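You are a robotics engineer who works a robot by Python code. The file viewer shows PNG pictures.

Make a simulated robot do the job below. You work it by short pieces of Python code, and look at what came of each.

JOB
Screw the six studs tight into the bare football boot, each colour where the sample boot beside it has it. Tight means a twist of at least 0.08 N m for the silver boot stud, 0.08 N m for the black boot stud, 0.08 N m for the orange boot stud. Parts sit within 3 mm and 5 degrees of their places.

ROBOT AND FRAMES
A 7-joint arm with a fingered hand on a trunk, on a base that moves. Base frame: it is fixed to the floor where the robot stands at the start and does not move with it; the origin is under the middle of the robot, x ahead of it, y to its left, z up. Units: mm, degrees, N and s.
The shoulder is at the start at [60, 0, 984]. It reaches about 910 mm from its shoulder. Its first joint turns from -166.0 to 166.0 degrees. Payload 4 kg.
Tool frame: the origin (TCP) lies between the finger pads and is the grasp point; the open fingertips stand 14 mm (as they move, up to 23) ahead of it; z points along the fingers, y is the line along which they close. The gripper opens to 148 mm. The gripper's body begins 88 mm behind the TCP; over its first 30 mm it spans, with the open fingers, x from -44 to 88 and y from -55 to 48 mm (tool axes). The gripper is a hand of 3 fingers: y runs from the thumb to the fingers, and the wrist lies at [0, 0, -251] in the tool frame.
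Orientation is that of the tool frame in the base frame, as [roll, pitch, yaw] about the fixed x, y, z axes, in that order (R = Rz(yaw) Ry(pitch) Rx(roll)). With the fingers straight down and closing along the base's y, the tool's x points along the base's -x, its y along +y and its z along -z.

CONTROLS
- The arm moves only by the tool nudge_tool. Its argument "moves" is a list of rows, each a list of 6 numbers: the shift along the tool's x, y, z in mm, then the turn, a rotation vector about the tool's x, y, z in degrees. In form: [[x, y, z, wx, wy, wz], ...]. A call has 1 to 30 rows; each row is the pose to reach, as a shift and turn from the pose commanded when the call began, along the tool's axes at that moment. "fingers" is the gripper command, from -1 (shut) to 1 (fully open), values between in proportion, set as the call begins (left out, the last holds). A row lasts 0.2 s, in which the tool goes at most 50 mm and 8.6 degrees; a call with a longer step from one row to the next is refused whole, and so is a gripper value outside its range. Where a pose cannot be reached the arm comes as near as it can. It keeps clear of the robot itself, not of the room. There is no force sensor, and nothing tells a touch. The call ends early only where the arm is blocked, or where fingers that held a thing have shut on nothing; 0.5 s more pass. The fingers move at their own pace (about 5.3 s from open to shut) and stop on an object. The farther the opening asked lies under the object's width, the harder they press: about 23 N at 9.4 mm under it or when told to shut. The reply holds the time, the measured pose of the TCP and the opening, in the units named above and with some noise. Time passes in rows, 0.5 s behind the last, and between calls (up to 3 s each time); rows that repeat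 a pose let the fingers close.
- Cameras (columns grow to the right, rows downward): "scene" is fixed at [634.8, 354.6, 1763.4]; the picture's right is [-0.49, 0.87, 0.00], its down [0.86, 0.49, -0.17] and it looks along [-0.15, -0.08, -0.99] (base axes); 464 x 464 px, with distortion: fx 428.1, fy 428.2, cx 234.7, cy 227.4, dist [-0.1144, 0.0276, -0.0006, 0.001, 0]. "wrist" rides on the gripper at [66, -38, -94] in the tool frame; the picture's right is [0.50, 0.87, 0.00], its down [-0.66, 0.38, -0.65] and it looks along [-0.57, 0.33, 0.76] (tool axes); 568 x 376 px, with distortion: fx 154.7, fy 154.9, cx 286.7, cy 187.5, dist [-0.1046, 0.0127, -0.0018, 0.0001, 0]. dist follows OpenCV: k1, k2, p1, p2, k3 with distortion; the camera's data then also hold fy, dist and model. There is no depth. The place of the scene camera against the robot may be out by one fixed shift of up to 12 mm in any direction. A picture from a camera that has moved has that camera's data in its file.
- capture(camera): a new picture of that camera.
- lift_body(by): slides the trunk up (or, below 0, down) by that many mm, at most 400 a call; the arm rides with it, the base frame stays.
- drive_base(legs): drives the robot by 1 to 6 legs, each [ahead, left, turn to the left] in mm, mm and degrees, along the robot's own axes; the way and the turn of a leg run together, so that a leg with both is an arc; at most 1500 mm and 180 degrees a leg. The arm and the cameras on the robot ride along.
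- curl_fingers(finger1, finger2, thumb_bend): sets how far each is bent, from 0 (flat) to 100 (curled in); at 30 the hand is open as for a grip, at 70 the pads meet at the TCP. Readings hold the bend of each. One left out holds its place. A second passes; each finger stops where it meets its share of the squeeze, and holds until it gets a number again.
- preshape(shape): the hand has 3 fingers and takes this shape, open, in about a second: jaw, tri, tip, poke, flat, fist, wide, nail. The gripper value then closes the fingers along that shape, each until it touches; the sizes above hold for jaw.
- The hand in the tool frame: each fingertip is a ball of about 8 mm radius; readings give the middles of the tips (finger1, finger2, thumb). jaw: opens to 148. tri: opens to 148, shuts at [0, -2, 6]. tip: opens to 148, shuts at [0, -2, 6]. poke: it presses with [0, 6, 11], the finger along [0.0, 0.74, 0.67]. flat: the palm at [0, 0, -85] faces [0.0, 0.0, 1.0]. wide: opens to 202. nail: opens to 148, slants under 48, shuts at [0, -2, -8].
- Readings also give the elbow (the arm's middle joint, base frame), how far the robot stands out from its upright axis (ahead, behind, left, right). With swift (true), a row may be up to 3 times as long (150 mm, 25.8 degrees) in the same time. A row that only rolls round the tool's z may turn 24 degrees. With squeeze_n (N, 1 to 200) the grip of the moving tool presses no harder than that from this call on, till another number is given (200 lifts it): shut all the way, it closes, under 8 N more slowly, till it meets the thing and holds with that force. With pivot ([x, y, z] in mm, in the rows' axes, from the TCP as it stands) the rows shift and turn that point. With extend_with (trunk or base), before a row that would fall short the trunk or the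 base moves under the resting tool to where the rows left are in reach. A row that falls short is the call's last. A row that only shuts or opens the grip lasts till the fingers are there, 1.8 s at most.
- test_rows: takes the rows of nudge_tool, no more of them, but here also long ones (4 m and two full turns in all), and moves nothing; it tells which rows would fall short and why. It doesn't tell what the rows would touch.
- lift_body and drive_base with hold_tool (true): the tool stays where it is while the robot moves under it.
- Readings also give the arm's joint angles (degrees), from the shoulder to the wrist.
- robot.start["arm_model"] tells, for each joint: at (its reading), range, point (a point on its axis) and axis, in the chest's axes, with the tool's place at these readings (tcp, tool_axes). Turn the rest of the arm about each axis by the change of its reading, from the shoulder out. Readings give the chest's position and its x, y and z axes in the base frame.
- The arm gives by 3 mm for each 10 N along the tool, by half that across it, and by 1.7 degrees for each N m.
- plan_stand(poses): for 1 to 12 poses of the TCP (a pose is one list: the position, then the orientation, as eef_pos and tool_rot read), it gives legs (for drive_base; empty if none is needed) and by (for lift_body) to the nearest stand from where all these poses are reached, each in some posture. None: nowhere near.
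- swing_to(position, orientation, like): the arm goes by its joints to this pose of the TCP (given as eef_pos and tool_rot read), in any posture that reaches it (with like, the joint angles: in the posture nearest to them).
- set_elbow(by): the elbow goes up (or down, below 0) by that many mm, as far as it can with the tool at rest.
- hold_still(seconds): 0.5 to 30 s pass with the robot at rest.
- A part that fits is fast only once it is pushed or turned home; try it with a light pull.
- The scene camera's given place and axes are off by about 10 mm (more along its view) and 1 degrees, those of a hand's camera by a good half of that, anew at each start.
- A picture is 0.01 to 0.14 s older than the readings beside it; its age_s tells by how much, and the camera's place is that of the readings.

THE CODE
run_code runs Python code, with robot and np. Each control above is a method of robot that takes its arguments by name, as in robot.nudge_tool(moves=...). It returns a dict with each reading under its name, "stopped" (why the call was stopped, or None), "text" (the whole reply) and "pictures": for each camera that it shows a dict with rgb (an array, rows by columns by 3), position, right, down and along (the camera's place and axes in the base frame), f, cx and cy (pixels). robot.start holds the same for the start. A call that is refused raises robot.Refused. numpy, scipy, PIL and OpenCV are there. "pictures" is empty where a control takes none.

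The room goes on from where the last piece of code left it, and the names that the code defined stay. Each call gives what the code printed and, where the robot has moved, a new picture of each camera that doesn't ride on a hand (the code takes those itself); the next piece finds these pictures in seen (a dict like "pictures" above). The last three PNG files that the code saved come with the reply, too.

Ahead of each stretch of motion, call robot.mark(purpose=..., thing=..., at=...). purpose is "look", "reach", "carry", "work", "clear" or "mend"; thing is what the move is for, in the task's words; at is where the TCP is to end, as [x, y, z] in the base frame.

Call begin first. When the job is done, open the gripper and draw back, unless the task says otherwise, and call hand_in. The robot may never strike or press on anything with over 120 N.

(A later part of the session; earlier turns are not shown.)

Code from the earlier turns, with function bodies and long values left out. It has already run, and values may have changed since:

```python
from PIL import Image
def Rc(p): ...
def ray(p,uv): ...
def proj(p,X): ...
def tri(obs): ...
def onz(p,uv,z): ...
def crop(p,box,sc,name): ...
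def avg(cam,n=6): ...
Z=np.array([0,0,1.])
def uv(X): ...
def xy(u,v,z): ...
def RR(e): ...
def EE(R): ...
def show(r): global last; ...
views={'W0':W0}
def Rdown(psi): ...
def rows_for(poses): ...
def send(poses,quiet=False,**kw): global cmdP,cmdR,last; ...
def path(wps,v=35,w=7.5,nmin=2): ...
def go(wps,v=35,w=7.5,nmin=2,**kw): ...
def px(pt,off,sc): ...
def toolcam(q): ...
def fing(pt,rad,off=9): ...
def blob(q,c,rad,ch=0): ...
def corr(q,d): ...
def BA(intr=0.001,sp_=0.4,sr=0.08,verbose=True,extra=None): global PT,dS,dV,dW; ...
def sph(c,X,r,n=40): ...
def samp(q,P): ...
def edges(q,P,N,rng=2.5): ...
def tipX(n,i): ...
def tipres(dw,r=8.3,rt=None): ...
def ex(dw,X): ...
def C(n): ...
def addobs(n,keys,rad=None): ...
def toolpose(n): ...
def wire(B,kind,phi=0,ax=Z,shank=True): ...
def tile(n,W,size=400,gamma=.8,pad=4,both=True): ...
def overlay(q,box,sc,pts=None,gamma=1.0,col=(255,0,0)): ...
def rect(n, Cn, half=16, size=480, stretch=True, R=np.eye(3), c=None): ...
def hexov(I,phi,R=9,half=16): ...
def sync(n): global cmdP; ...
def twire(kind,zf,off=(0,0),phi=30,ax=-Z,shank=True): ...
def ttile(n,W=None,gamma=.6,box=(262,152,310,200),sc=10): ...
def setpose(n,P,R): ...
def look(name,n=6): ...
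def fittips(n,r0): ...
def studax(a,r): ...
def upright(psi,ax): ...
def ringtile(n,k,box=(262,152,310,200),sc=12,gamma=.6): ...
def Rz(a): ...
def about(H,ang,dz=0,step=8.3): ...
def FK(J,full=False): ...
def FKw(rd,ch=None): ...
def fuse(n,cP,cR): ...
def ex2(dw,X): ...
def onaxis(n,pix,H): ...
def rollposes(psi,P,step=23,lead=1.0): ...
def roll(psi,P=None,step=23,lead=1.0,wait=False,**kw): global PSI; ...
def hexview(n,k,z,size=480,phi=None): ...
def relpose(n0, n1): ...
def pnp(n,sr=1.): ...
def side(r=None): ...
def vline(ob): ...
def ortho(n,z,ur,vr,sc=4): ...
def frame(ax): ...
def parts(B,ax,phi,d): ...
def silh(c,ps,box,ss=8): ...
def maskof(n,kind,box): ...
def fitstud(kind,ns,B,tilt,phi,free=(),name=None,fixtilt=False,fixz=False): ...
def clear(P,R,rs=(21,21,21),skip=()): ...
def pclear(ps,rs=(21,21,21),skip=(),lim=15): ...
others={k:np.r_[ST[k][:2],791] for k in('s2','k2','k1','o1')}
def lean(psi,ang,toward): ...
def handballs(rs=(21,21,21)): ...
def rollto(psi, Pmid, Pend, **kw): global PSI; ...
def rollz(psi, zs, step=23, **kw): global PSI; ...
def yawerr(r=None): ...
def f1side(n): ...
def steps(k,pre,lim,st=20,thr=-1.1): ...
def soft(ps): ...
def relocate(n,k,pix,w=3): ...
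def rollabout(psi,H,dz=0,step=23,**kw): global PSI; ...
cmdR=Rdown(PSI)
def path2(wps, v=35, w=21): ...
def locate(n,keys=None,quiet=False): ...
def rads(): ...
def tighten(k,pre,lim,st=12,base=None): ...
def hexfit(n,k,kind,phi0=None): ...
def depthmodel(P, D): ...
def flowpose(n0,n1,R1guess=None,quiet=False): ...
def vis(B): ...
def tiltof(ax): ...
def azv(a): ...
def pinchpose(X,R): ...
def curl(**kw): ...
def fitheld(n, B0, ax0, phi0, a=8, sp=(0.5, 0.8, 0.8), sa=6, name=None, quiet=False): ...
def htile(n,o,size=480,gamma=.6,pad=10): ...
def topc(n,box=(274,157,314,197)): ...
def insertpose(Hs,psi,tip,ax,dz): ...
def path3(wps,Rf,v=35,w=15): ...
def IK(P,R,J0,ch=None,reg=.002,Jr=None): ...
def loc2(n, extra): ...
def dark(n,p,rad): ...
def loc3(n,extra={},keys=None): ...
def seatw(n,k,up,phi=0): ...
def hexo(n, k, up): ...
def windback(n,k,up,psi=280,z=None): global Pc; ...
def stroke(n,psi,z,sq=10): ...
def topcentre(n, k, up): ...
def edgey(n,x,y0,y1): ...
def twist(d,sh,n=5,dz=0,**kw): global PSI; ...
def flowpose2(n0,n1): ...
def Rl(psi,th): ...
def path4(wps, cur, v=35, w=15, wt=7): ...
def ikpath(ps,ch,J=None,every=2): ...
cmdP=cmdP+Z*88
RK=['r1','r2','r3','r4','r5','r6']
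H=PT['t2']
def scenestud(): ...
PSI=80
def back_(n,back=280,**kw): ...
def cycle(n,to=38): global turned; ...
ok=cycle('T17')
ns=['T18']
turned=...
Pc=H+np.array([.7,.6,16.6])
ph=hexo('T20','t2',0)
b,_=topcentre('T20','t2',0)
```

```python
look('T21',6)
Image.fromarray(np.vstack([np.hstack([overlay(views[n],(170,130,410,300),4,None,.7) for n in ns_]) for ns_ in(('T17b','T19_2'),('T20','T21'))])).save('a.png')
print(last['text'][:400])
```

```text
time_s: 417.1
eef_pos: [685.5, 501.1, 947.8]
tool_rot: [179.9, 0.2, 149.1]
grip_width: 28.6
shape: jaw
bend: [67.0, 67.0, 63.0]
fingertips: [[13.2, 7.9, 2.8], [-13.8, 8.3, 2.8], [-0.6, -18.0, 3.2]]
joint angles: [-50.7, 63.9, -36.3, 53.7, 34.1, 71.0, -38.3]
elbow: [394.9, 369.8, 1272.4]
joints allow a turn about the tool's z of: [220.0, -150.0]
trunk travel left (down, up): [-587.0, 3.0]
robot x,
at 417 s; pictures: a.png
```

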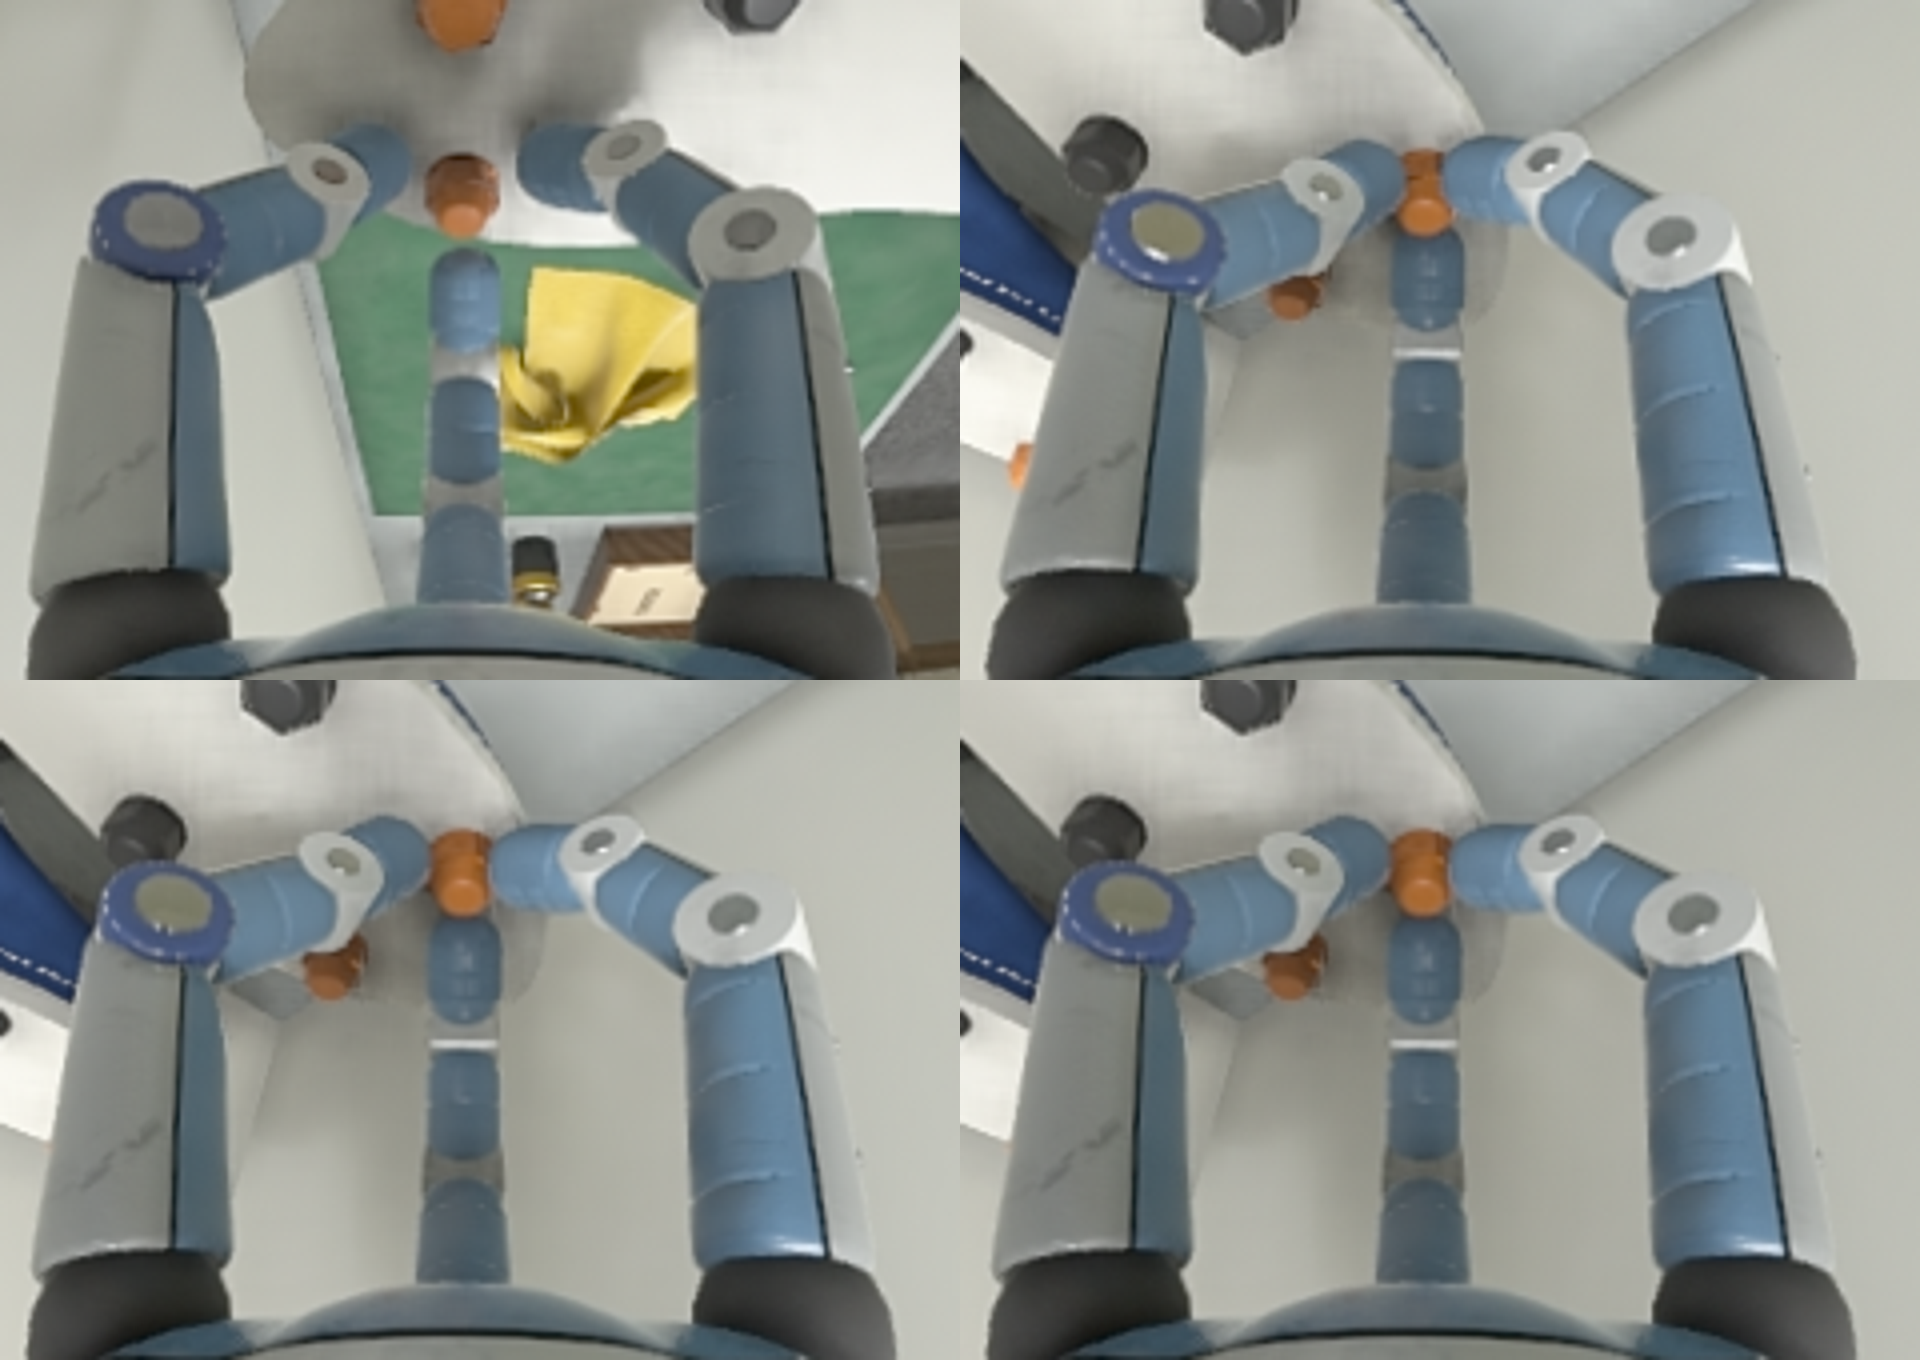

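```python
r=send([(cmdP,cmdR)],fingers=-.5,squeeze_n=10); print(rads())
look('T22',10); e=locate('T22',keys=RK); ph=hexo('T22','t2',0); print('lag',(ph-90-PSI+30)%60-30)
b,_=topcentre('T22','t2',0); print(b,onaxis('T22',b,H),'t1 ref',topcentre('R28','t1',0)[0],topcentre('R29','t1',0)[0],topcentre('R30','t1',0)[0])
Image.fromarray(np.hstack([tile('T22',wire(H,'o',PSI+90+d_,Z),400,gamma=1,pad=6) for d_ in (0,10,20,30)])).save('b.png')
```

```text
t 417.7 pos [685.5, 501.1, 947.7] rot [179.9, 0.2, 149.1] w 36.2 J [-50.7, 63.9, -36.3, 53.7, 34.1, 71.0, -38.3] stop None
   err [0.1  0.11 1.97] [-0.02 -0.22  0.1 ] tips [[22.5, 13.3, 6.0], [-23.6, 13.5, 5.9], [0.2, -26.5, 6.0]] bend [60.0, 60.0, 60.0]
[26.14 27.19 26.5 ]
T22 no marks
T22 phi 9.0 2.7 shift [0.98 0.06] cost 5.0 6.2
lag 3.6879572499870505
[285.   183.49] (np.float64(14.524328081611316), np.float64(-0.09008378437444958)) t1 ref [285.86 183.19] [286.66 184.27] [287.1  184.62]
at 418 s; pictures: scene, b.png
```

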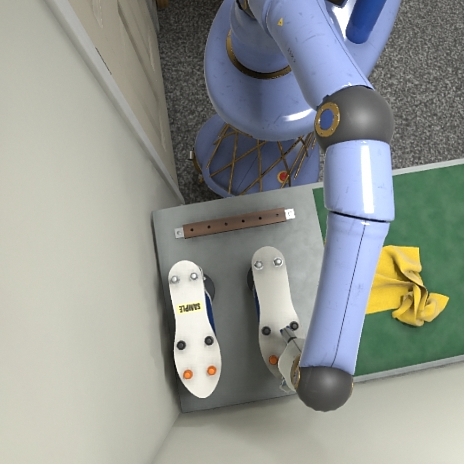

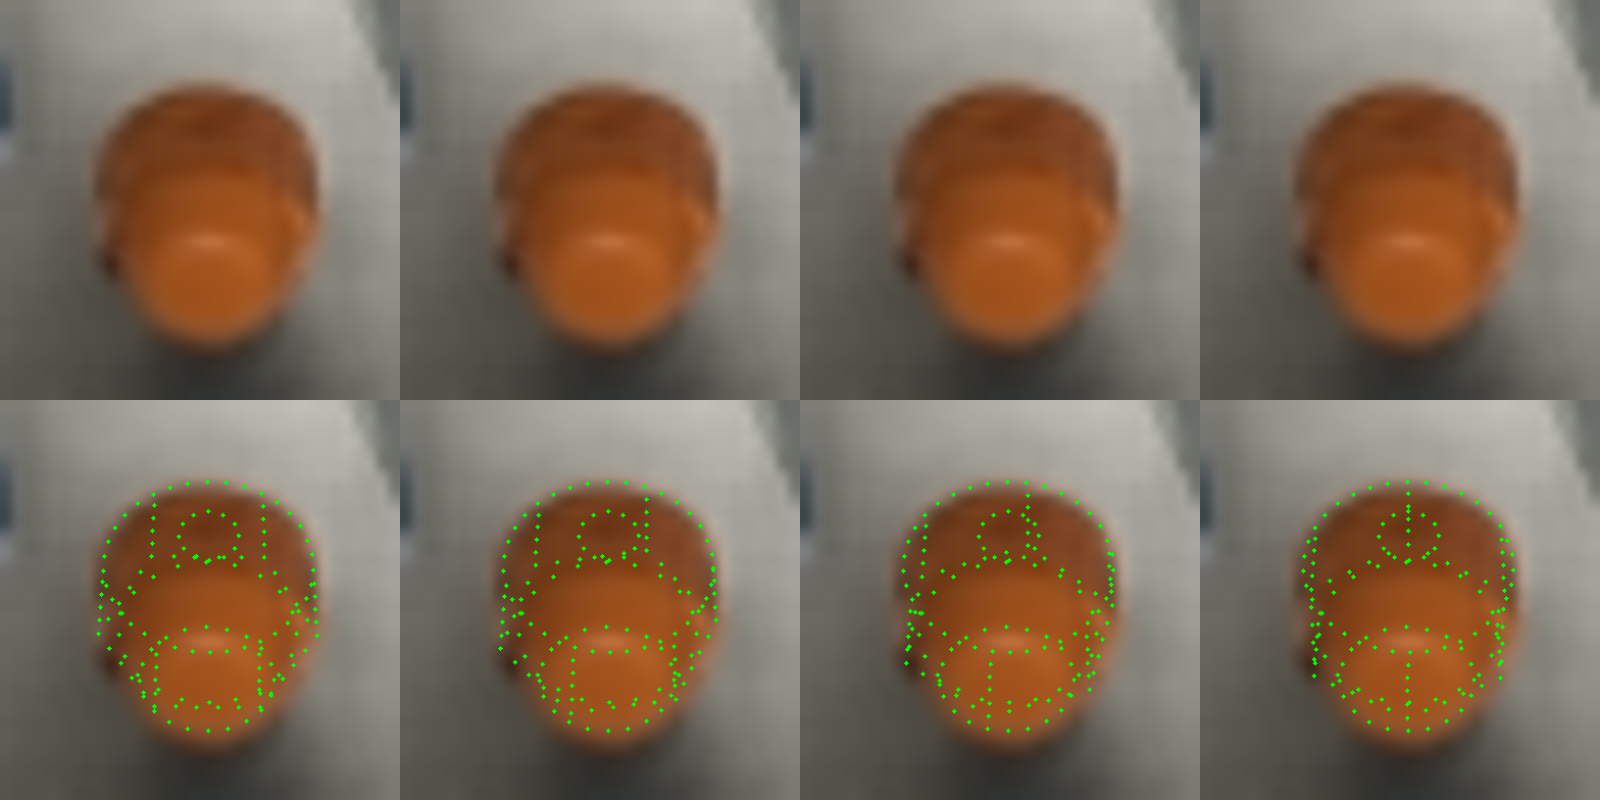

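```python
r=send([(Pc-Z*.5,cmdR),(Pc-Z*.8,cmdR)]+[(Pc-Z*.8,cmdR)]*3+[(Pc-Z*1.5,cmdR)],fingers=-1,squeeze_n=10)
print('closed',yawerr(),side(),rads()); look('T23',6); b,_=topcentre('T23','t2',0); print(b)
if rads().max()<16.3 and b[1]>183.3:
    r=twist(11,1.8,6,dz=-1.5,squeeze_n=20); look('T24',10); print(topcentre('T24','t2',0)[0])
Image.fromarray(np.hstack([ttile(n,None,.7)[:480] for n in ['T22','T23','T24'] if n in views])).save('b.png')
```

```text
t 420.3 pos [684.4, 500.5, 944.7] rot [179.9, 0.2, 149.1] w 13.1 J [-50.7, 64.0, -36.2, 53.8, 34.1, 70.8, -38.4] stop None
   err [-1.   -0.49  0.47] [-0.02 -0.22  0.1 ] tips [[11.6, 6.9, 4.8], [-11.1, 6.9, 5.6], [0.0, -15.0, 5.4]] bend [67.0, 67.0, 66.0]
closed 0.10060387863049845 [ 0.18 -0.43  0.  ] [13.5  13.07 15.  ]
[285.8  184.89]
t 421.9 pos [684.4, 500.2, 944.4] rot [179.7, -0.1, 138.0] w 13.1 J [-51.3, 64.0, -37.4, 54.5, 35.6, 70.6, -28.1] stop None
   err [ 0.45 -1.86  1.67] [ 0.29 -0.13 -0.  ] tips [[11.8, 5.6, 4.5], [-11.4, 8.2, 6.1], [-0.5, -13.6, 5.0]] bend [67.0, 67.0, 66.0]
tw 0.0034640324218906953 [-1.05 -1.4  -0.5 ] [13.06 14.04 13.61]
[286.44 184.76]
at 422 s; pictures: scene, b.png
```

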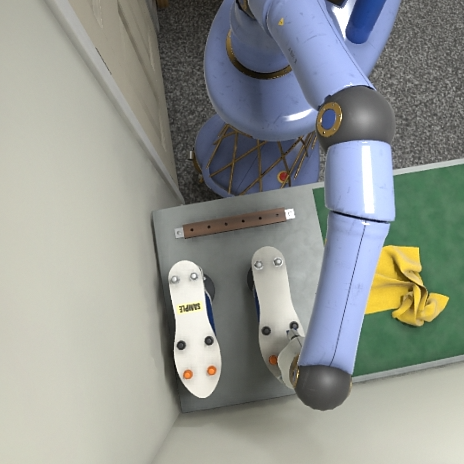

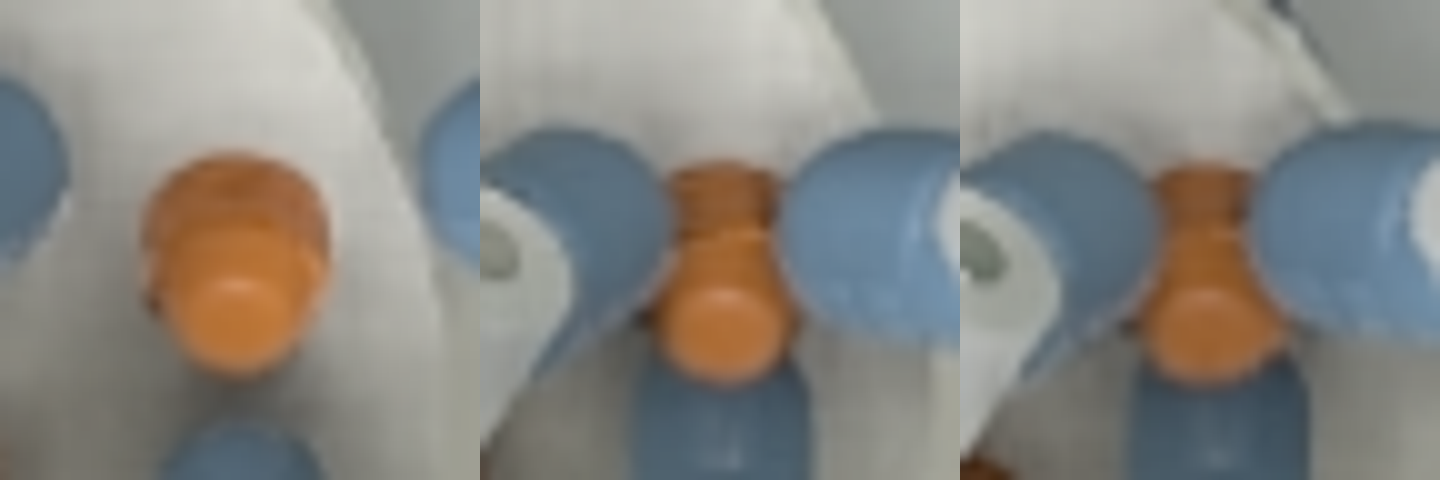

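```python
r=twist(8,.8,4,squeeze_n=23); look('T25',10); print(topcentre('T25','t2',0)[0])
Image.fromarray(np.hstack([ttile(n,None,.7)[:480] for n in ['T23','T24','T25']])).save('b.png')
```

```text
t 423.1 pos [684.1, 500.2, 944.3] rot [179.8, -0.1, 130.0] w 13.2 J [-52.4, 64.8, -40.4, 54.3, 38.1, 71.6, -21.0] stop None
   err [ 0.7  -2.44  1.57] [ 0.21 -0.09 -0.  ] tips [[12.0, 6.8, 5.7], [-11.2, 7.6, 4.6], [-0.5, -13.6, 5.0]] bend [67.0, 67.0, 66.0]
tw 0.014818600828510916 [-0.11 -0.98 -0.5 ] [13.79 13.54 13.61]
[286.11 184.6 ]
at 423 s; pictures: scene, b.png
```

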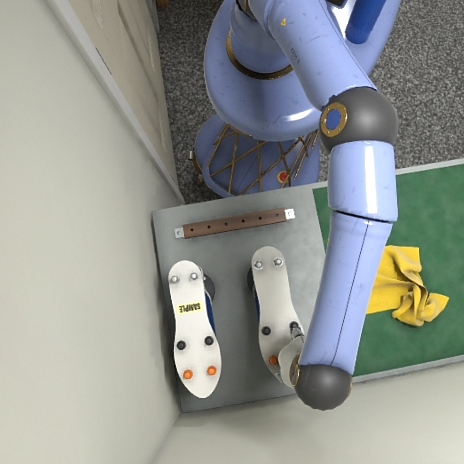

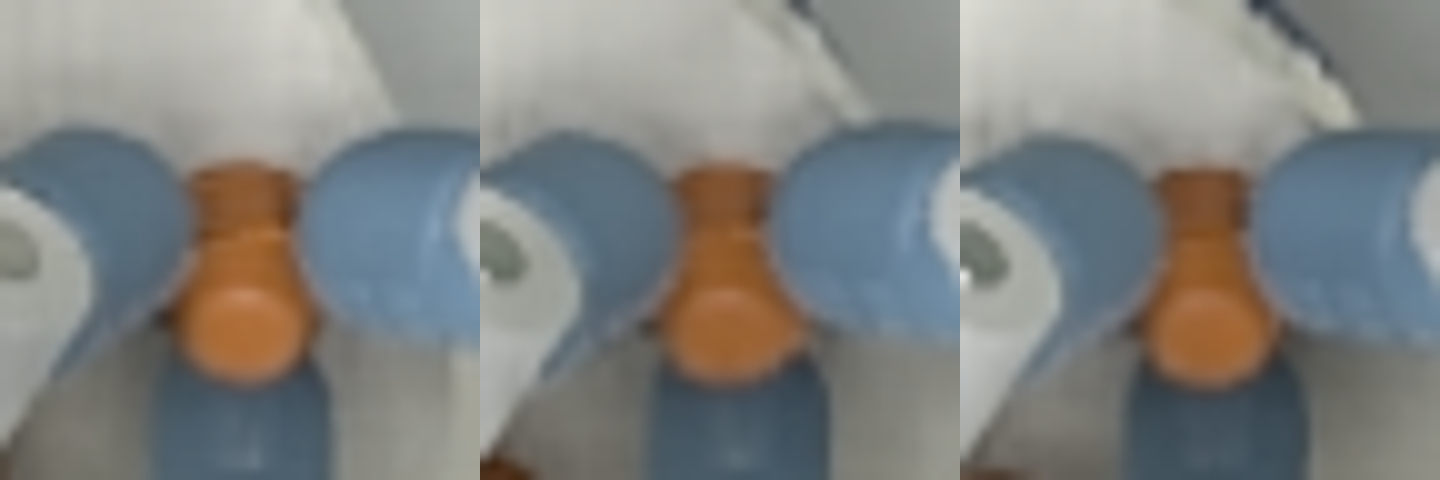

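```python
ns=['T25']
for i in range(4):
    d=8; Pn=np.r_[Pc[:2],cmdP[2]]+azv(PSI-d)*2.4
    r=send([(cmdP+(Pn-cmdP)*t,Rdown(PSI-d*t)) for t in(1/3,2/3,1)]); PSI-=d; n='T26_%d'%i; look(n,10); ns.append(n); b=topcentre(n,'t2',0)[0]; print(n,PSI,yawerr(),side(),rads(),b)
    if side()[:2].mean()<-1.6 or side()[:2].min()<-2.5 or yawerr()>.3 or b[1]<183.3 or rads().mean()<12.3: break
Image.fromarray(np.hstack([ttile(n,None,.7,sc=8)[:384] for n in ns])).save('b.png')
```

```text
t 424.1 pos [684.2, 500.3, 944.4] rot [179.9, 0.0, 122.3] w 13.2 J [-52.7, 65.1, -41.3, 54.3, 38.9, 71.8, -13.5] stop None
   err [ 0.07 -2.73  1.67] [ 0.05 -0.08  0.3 ] tips [[12.0, 6.8, 5.7], [-10.5, 6.7, 6.1], [-0.5, -13.6, 5.0]] bend [67.0, 67.0, 66.0]
T26_0 122.0 0.25063102549132366 [-0.11 -0.55 -0.5 ] [13.79 12.46 13.61] [285.95 185.04]
t 425.0 pos [684.0, 500.9, 944.6] rot [-179.9, 0.2, 113.9] w 13.0 J [-52.8, 65.7, -42.3, 53.3, 39.7, 72.9, -5.2] stop None
   err [-0.42 -2.29  1.87] [-0.22  0.01 -0.1 ] tips [[11.8, 6.5, 4.8], [-11.1, 8.3, 5.6], [-0.5, -13.6, 5.0]] bend [68.0, 67.0, 66.0]
T26_1 114.0 -0.076150386858473 [-0.27 -1.64 -0.5 ] [13.47 13.86 13.61] [285.59 185.77]
t 426.1 pos [683.8, 501.2, 946.1] rot [-180.0, 0.2, 106.2] w 12.9 J [-53.1, 66.1, -43.1, 53.1, 40.5, 73.1, 2.4] stop None
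   err [-0.94 -2.1   3.37] [-0.19 -0.06  0.2 ] tips [[12.6, 5.4, 5.3], [-11.1, 8.3, 5.6], [-0.5, -13.6, 5.0]] bend [68.0, 67.0, 66.0]
T26_2 106.0 0.20504199463200587 [-1.62 -1.64 -0.5 ] [13.71 13.86 13.61] [285.28 185.71]
at 426 s; pictures: scene, b.png
```

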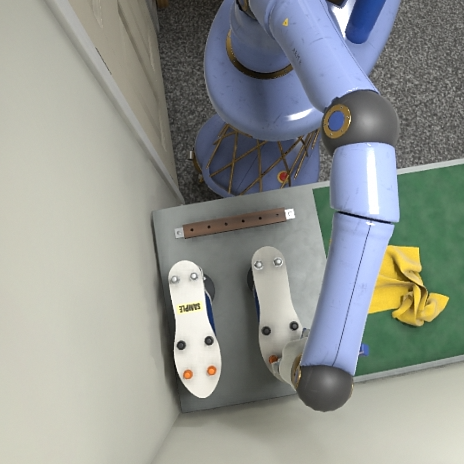

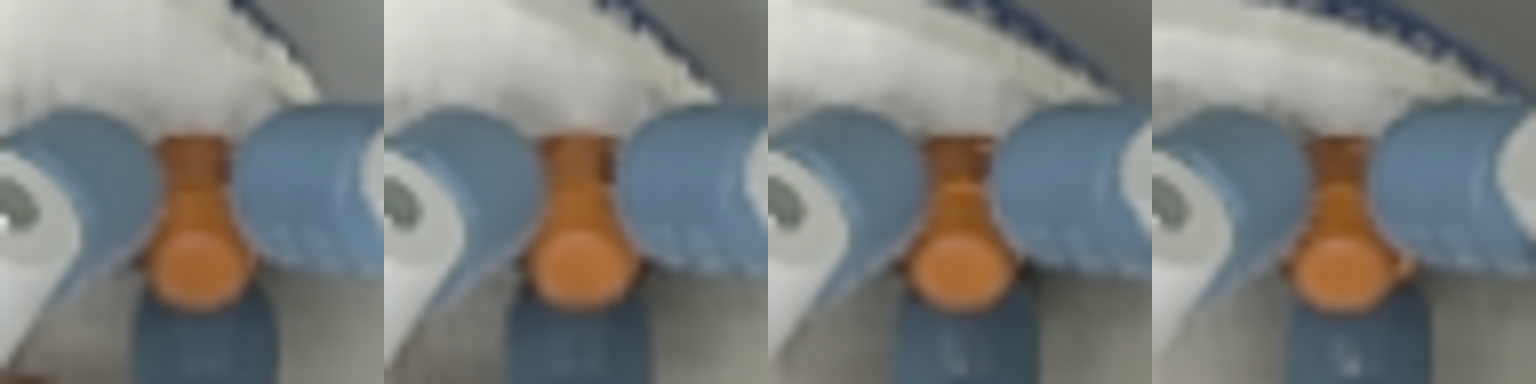

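```python
r=send([(cmdP,cmdR),(cmdP+Z*1,cmdR),(cmdP+Z*2,cmdR),(cmdP+Z*2.7,cmdR),(cmdP+Z*3.1,cmdR)],fingers=-.52,squeeze_n=7)
print('rel',yawerr(),side(),rads())
look('T27',12); locate('T27',keys=RK); flowpose2('T26_2','T27'); ph=hexo('T27','t2',0); print('lag',(ph-90-PSI+30)%60-30)
Image.fromarray(np.hstack([tile('T27',wire(H,'o',PSI+90+d_,Z),400,gamma=1,pad=6) for d_ in (-7,8,23,38)])).save('b.png')
```

```text
t 428.6 pos [682.6, 503.6, 946.0] rot [-179.9, 0.2, 106.0] w 34.3 J [-53.1, 65.9, -43.1, 53.0, 40.5, 73.4, 2.7] stop None
   err [-2.14  0.3   0.17] [-0.22  0.04 -0.  ] tips [[21.5, 12.6, 6.4], [-22.3, 12.7, 5.9], [0.6, -25.0, 6.2]] bend [61.0, 60.0, 61.0]
rel -0.014237608935798169 [0.16 0.15 0.6 ] [24.92 25.66 25.01]
T27 marks ['r5', 'r6'] max res 0.07 true-cmd [-1.78  0.37  1.95] uv [847.52 -42.82 947.77]
T26_2 -> T27 162 pts shift uv [0.69 2.65 2.44] rot [-0.01 -0.01 -0.23] sd yaw 0.011 med 0.90
T27 phi 57.0 46.7 shift [0.3  0.24] cost 4.5 5.2
lag -29.257700499082148
at 429 s; pictures: scene, b.png
```

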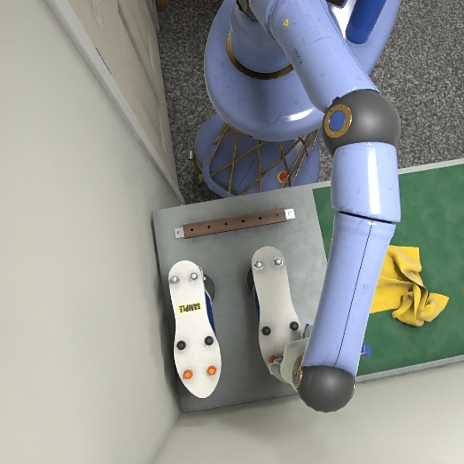

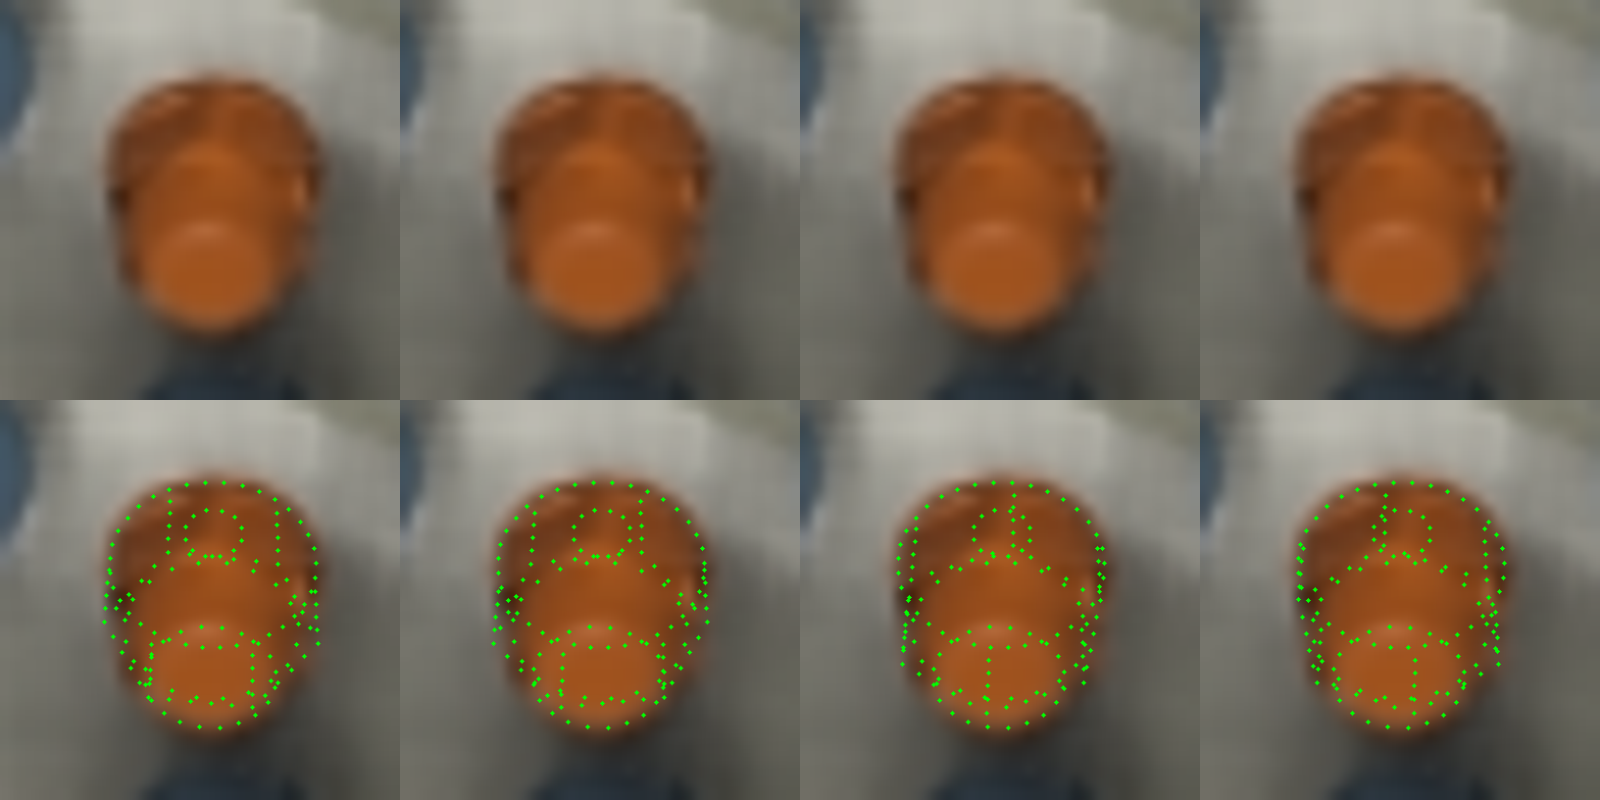

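```python
others['t2']=PT['t2']+Z*6; H=PT['t1']; Pc=H+np.array([.8,.6,16.4])
robot.mark(purpose='reach',thing='orange boot stud',at=list(Pc))
ps=soft(path([(np.r_[PT['t2'][:2]+[.5,1.5],cmdP[2]+20],Rdown(108)),((PT['t2']+H)/2+Z*44,Rdown(113)),(Pc+Z*20,Rdown(117)),(Pc,Rdown(118))],v=13))
print(len(ps),pclear(ps,(25,25,25)))
r=send(ps); PSI=118
look('U0',12); e=locate('U0',keys=RK); ph=hexo('U0','t1',0); print('lag',(ph-90-PSI+30)%60-30,topcentre('U0','t1',0)[0])
Image.fromarray(np.hstack([tile('U0',wire(H,'o',PSI+90+d_,Z),400,gamma=1,pad=6) for d_ in (-10,0,10,20)])).save('b.png')
```

```text
10 {'boot': 0.7, 'm1': 12.8, 't1': 2.2, 't2': 4.7}
t 431.0 pos [713.6, 465.3, 946.0] rot [-179.8, 0.1, 117.7] w 34.3 J [-47.6, 66.7, -42.0, 50.8, 39.8, 74.0, -12.5] stop None
   err [-1.48 -0.55  0.39] [-0.18  0.13 -0.3 ] tips [[21.5, 12.6, 6.4], [-22.3, 12.7, 5.9], [0.6, -25.0, 6.2]] bend [61.0, 60.0, 61.0]
U0 marks ['r1'] max res 0.02 true-cmd [-1.34 -0.94  0.71] uv [846.78 -92.3  946.32]
U0 phi 21.0 27.5 shift [0.36 0.2 ] cost 4.2 5.6
lag -0.5143742325652738 [286.42 183.67]
at 431 s; pictures: scene, b.png
```

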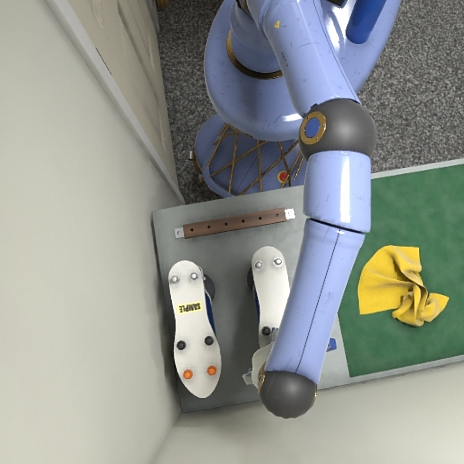

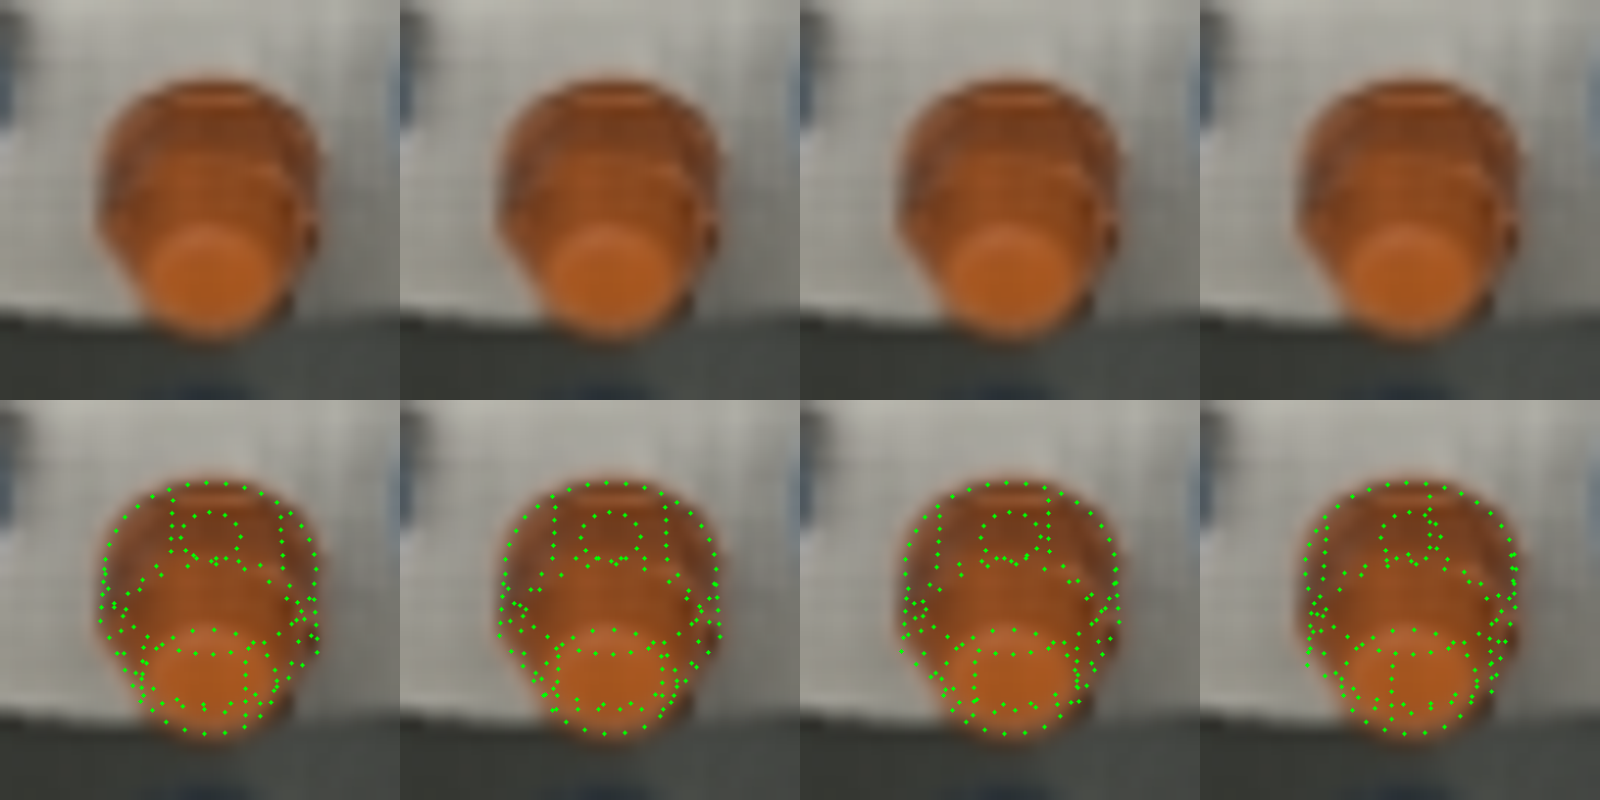

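```python
robot.mark(purpose='work',thing='orange boot stud',at=list(H+Z*15.5))
def finish(k,pre,psi0,kind='o',nmax=5):
    global PSI
    r=send([(Pc-Z*.4,Rdown((PSI+psi0)/2))]+[(Pc-Z*.8,Rdown(psi0))]*4+[(Pc-Z*1.4,Rdown(psi0))],fingers=-1,squeeze_n=10); PSI=psi0
    print('closed',yawerr(),side(),rads()); ns=[pre+'c']; look(ns[0],6)
    if rads().max()>16.3: return ns
    z=Pc[2]-2.9
    for i in range(nmax):
        d,n_=((6,6) if i==0 else (7,3)); Pn=np.r_[Pc[:2],z]+azv(PSI-d)*2.4
        r=send([(cmdP+(Pn-cmdP)*[t,t,min(1,4*t)],Rdown(PSI-d*t)) for t in np.arange(1,n_+1)/n_],**(dict(squeeze_n=23) if i==0 else {})); PSI-=d
        n='%s_%d'%(pre,i); look(n,10); ns.append(n); print('  >>',n,PSI,round(yawerr(),2),side(),rads())
        if side()[:2].mean()<-1.6 or side()[:2].min()<-2.5 or rads().mean()<12.3 or r['stopped']: break
    return ns
ns=finish('t1','U1',108)
Image.fromarray(np.hstack([ttile(n,None,.7,sc=7)[:336] for n in ns])).save('b.png')
```

```text
t 432.4 pos [714.1, 464.4, 945.2] rot [-179.8, 0.1, 108.0] w 14.9 J [-47.9, 67.0, -43.0, 50.9, 40.7, 74.2, -3.2] stop None
   err [-0.98 -1.45  0.99] [-0.16  0.16 -0.  ] tips [[12.8, 8.0, 5.9], [-12.1, 7.8, 4.7], [-0.1, -13.6, 5.3]] bend [66.0, 67.0, 66.0]
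closed -0.015820295078426992 [ 0.53 -0.7  -0.1 ] [15.09 14.4  13.6 ]
t 434.1 pos [714.1, 464.5, 944.9] rot [179.9, -0.1, 101.6] w 14.5 J [-48.2, 67.1, -43.6, 51.0, 41.4, 74.0, 2.8] stop None
   err [-0.48 -3.7   2.19] [ 0.12 -0.08 -0.4 ] tips [[13.4, 6.5, 5.7], [-10.4, 6.9, 4.3], [0.4, -12.7, 4.6]] bend [67.0, 68.0, 66.0]
  >> U1_0 102 -0.31 [-1.07 -0.78  0.4 ] [14.89 12.48 12.71]
t 435.1 pos [713.6, 466.0, 949.3] rot [179.8, 0.2, 95.0] w 13.9 J [-48.3, 67.4, -44.5, 50.1, 41.8, 74.8, 9.8] stop None
   err [-1.27 -2.24  6.59] [-0.18 -0.22  0.  ] tips [[9.2, 3.1, 3.8], [-7.9, 5.5, 3.6], [-0.5, -7.2, 2.0]] bend [70.0, 69.0, 67.0]
  >> U1_1 95 0.0 [-1.92 -0.81 -0.5 ] [9.71 9.63 7.22]
at 435 s; pictures: scene, b.png
```

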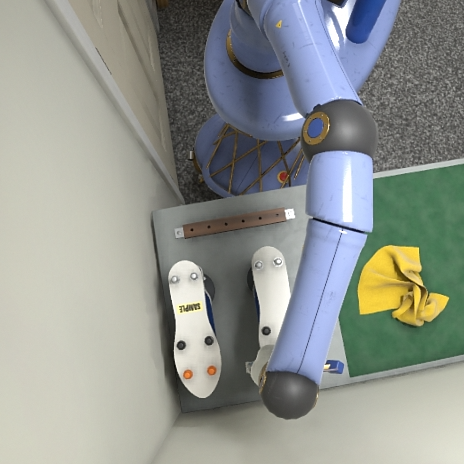

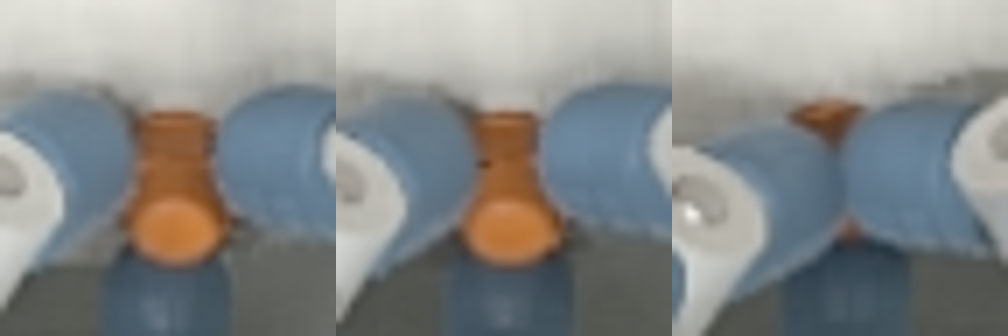

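```python
robot.mark(purpose='mend',thing='orange boot stud',at=list(Pc))
r=send([(cmdP,cmdR),(cmdP+Z*1,cmdR),(cmdP+Z*2,cmdR),(cmdP+Z*2.7,cmdR),(cmdP+Z*3.1,cmdR)],fingers=-.5,squeeze_n=10)
print('rel',yawerr(),side(),rads())
look('U2',12); locate('U2',keys=RK); flowpose2('U1_1','U2'); ph=hexo('U2','t1',0); print('lag',(ph-90-PSI+30)%60-30)
Image.fromarray(np.hstack([tile('U2',wire(H,'o',PSI+90+d_,Z),400,gamma=1,pad=6) for d_ in (0,10,20,30)])).save('b.png')
```

```text
t 436.9 pos [712.3, 467.7, 946.8] rot [-179.9, 0.0, 95.0] w 36.9 J [-48.4, 67.5, -44.3, 50.3, 41.9, 74.9, 9.8] stop None
   err [-2.57 -0.54  0.99] [-0.01  0.1  -0.  ] tips [[23.0, 12.7, 6.2], [-22.7, 12.7, 6.2], [0.1, -26.4, 6.5]] bend [60.0, 60.0, 60.0]
rel 0.011274054727278465 [-0.5   0.35  0.1 ] [26.27 26.01 26.4 ]
U2 marks ['r1', 'r6'] max res 0.17 true-cmd [-0.97 -0.27  1.96] uv [848.84 -90.03 947.77]
U1_1 -> U2 220 pts shift uv [-0.19  1.73 -2.51] rot [-0.03  0.3   0.02] sd yaw 0.009 med 1.12
U2 phi 18.0 15.7 shift [0.53 0.64] cost 5.8 6.4
lag 10.681235753101703
at 437 s; pictures: scene, b.png
```

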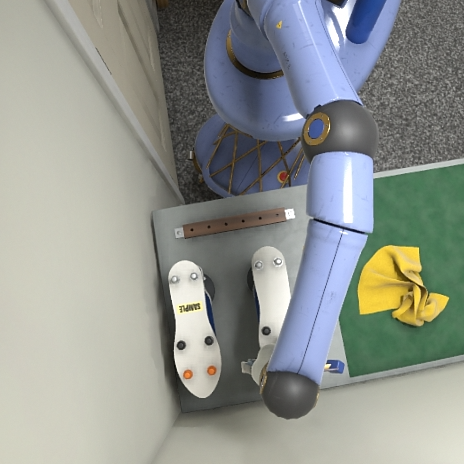

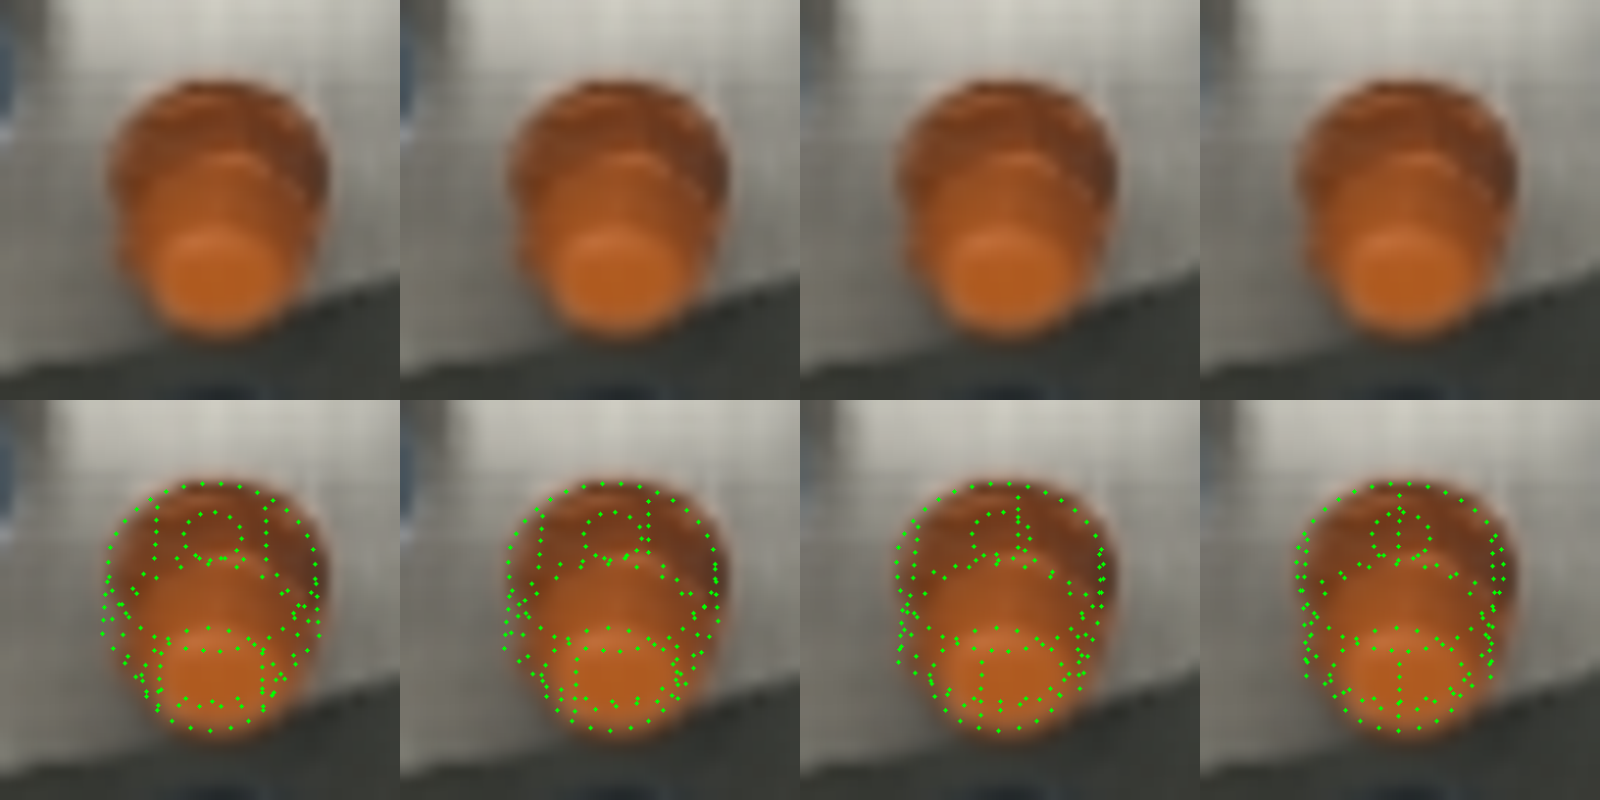

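```python
robot.mark(purpose='work',thing='orange boot stud',at=list(H+Z*15))
Pc=H+np.array([1.0,.8,16.0])
r=send([(Pc,Rdown(101)),(Pc-Z*.5,Rdown(107))]+[(Pc-Z*1.0,Rdown(107))]*3+[(Pc-Z*1.8,Rdown(107))],fingers=-1,squeeze_n=10); PSI=107
print('closed',yawerr(),side(),rads()); look('U3',6); print(topcentre('U3','t1',0)[0]); ns=['U3']
def step_(n,d,n_,z,lat=2.4,**kw):
    global PSI
    Pn=np.r_[Pc[:2],z]+azv(PSI-d)*lat
    r=send([(cmdP+(Pn-cmdP)*[t,t,min(1,4*t)],Rdown(PSI-d*t)) for t in np.arange(1,n_+1)/n_],**kw); PSI-=d
    look(n,10); ns.append(n); print('  >>',n,PSI,round(yawerr(),2),side(),rads(),topcentre(n,'t1',0)[0])
if rads().max()<16.5: step_('U4',11,5,Pc[2]-3.4,squeeze_n=17)
Image.fromarray(np.hstack([ttile(n,None,.7,sc=8)[:384] for n in ns])).save('b.png')
```

```text
t 438.4 pos [712.8, 465.4, 944.9] rot [-179.8, 0.1, 106.7] w 13.7 J [-47.6, 66.9, -42.1, 50.5, 39.8, 74.0, -1.4] stop None
   err [-2.48 -0.65  1.49] [-0.15  0.16 -0.3 ] tips [[11.9, 7.3, 6.1], [-12.0, 7.7, 6.0], [0.1, -14.1, 5.7]] bend [67.0, 67.0, 66.0]
closed -0.2906357605252193 [ 0.37 -0.67  0.1 ] [13.96 14.26 14.1 ]
[285.48 185.07]
t 439.8 pos [712.4, 465.4, 943.8] rot [180.0, 0.2, 95.9] w 14.2 J [-48.7, 67.9, -45.4, 50.5, 43.0, 74.8, 8.4] stop None
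   err [-2.63 -3.04  1.99] [-0.2  -0.02 -0.1 ] tips [[12.6, 5.4, 5.0], [-11.2, 8.6, 4.6], [-0.4, -13.6, 4.5]] bend [67.0, 67.0, 66.0]
  >> U4 96 -0.11 [-1.62 -1.85 -0.4 ] [13.71 14.12 13.61] [285.96 186.09]
at 440 s; pictures: scene, b.png
```

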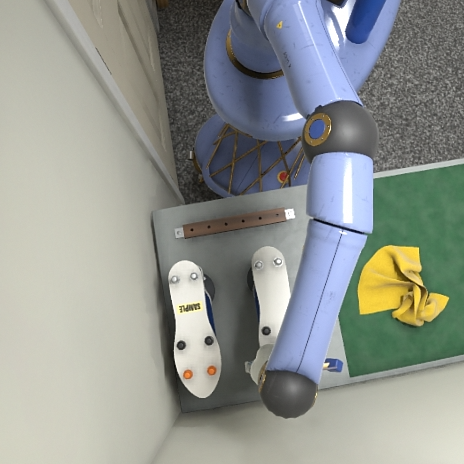

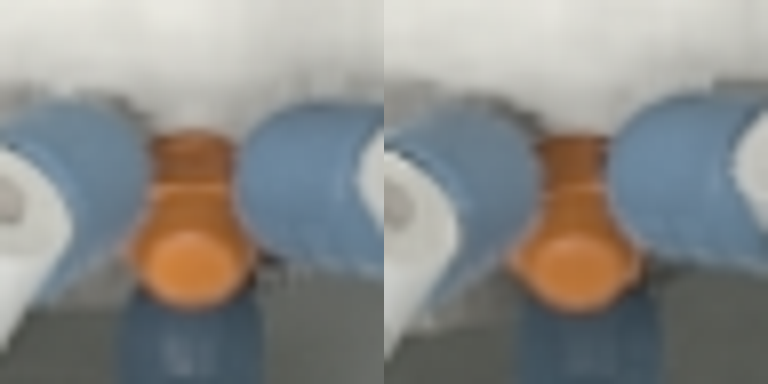

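```python
step_('U5',8,4,Pc[2]-3.2,lat=2.8,squeeze_n=20)
Image.fromarray(np.hstack([ttile(n,None,.8,box=(270,162,302,194),sc=15)[:480] for n in ns])).save('b.png')
```

```text
t 440.9 pos [712.3, 465.8, 943.8] rot [-179.8, 0.1, 88.2] w 14.2 J [-48.8, 68.3, -46.1, 50.1, 43.7, 75.3, 16.1] stop None
   err [-3.08 -3.05  1.79] [-0.09  0.2   0.2 ] tips [[12.3, 5.4, 5.1], [-10.6, 9.0, 4.8], [-0.5, -13.3, 5.3]] bend [68.0, 67.0, 66.0]
  >> U5 88 0.15 [-1.47 -2.49 -0.5 ] [13.43 13.91 13.31] [285.68 186.04]
at 441 s; pictures: scene, b.png
```

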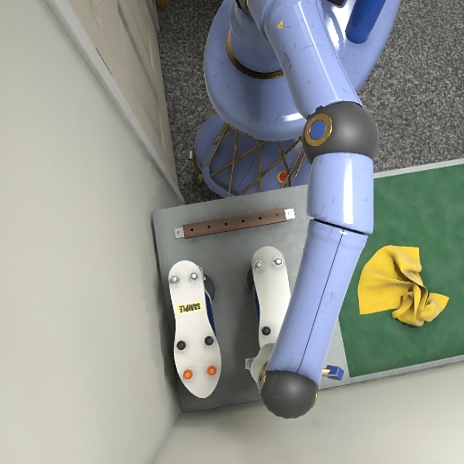

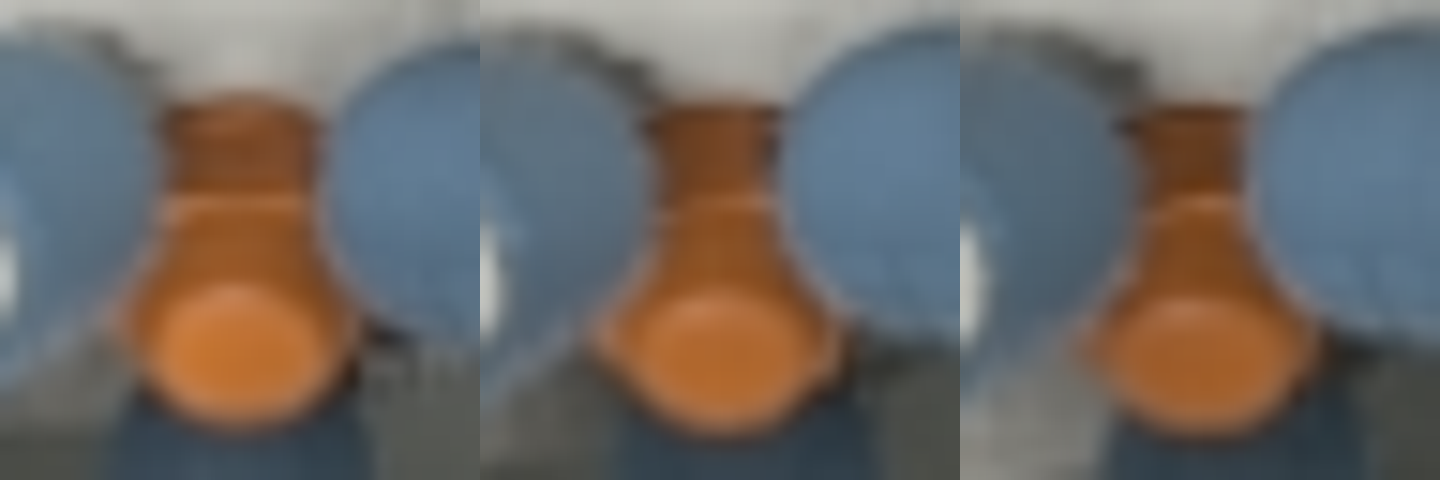

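```python
r=send([(cmdP,cmdR),(cmdP+Z*1.2,cmdR),(cmdP+Z*2.4,cmdR),(cmdP+Z*3.2,cmdR),(cmdP+Z*3.6,cmdR)],fingers=-.5,squeeze_n=10)
print('rel',yawerr(),side(),rads())
look('U6',12); locate('U6',keys=RK); flowpose2('U5','U6'); ph=hexo('U6','t1',0); print('lag',(ph-90-PSI+30)%60-30)
Image.fromarray(np.hstack([tile('U6',wire(H,'o',PSI+90+d_,Z),400,gamma=1,pad=6) for d_ in (0,10,20,30)])).save('b.png')
```

```text
t 443.4 pos [713.9, 469.3, 946.6] rot [-179.8, -0.1, 87.8] w 36.6 J [-48.4, 68.4, -46.0, 49.2, 43.8, 75.8, 16.6] stop None
   err [-1.48  0.45  0.99] [ 0.11  0.2  -0.2 ] tips [[23.1, 13.0, 6.2], [-23.5, 13.6, 5.3], [0.4, -25.7, 6.2]] bend [60.0, 60.0, 60.0]
rel -0.1894684039767081 [-0.29 -0.03  0.4 ] [26.51 27.15 25.7 ]
U6 marks ['r6'] max res 0.00 true-cmd [-0.69 -0.53  1.59] uv [849.68 -90.26 947.2 ]
U5 -> U6 236 pts shift uv [2.52 1.7  1.99] rot [ 0.21  0.1  -0.16] sd yaw 0.007 med 0.85
U6 phi 12.0 21.8 shift [ 0.64 -0.41] cost 4.5 4.9
lag 23.773726166588688
at 443 s; pictures: scene, b.png
```

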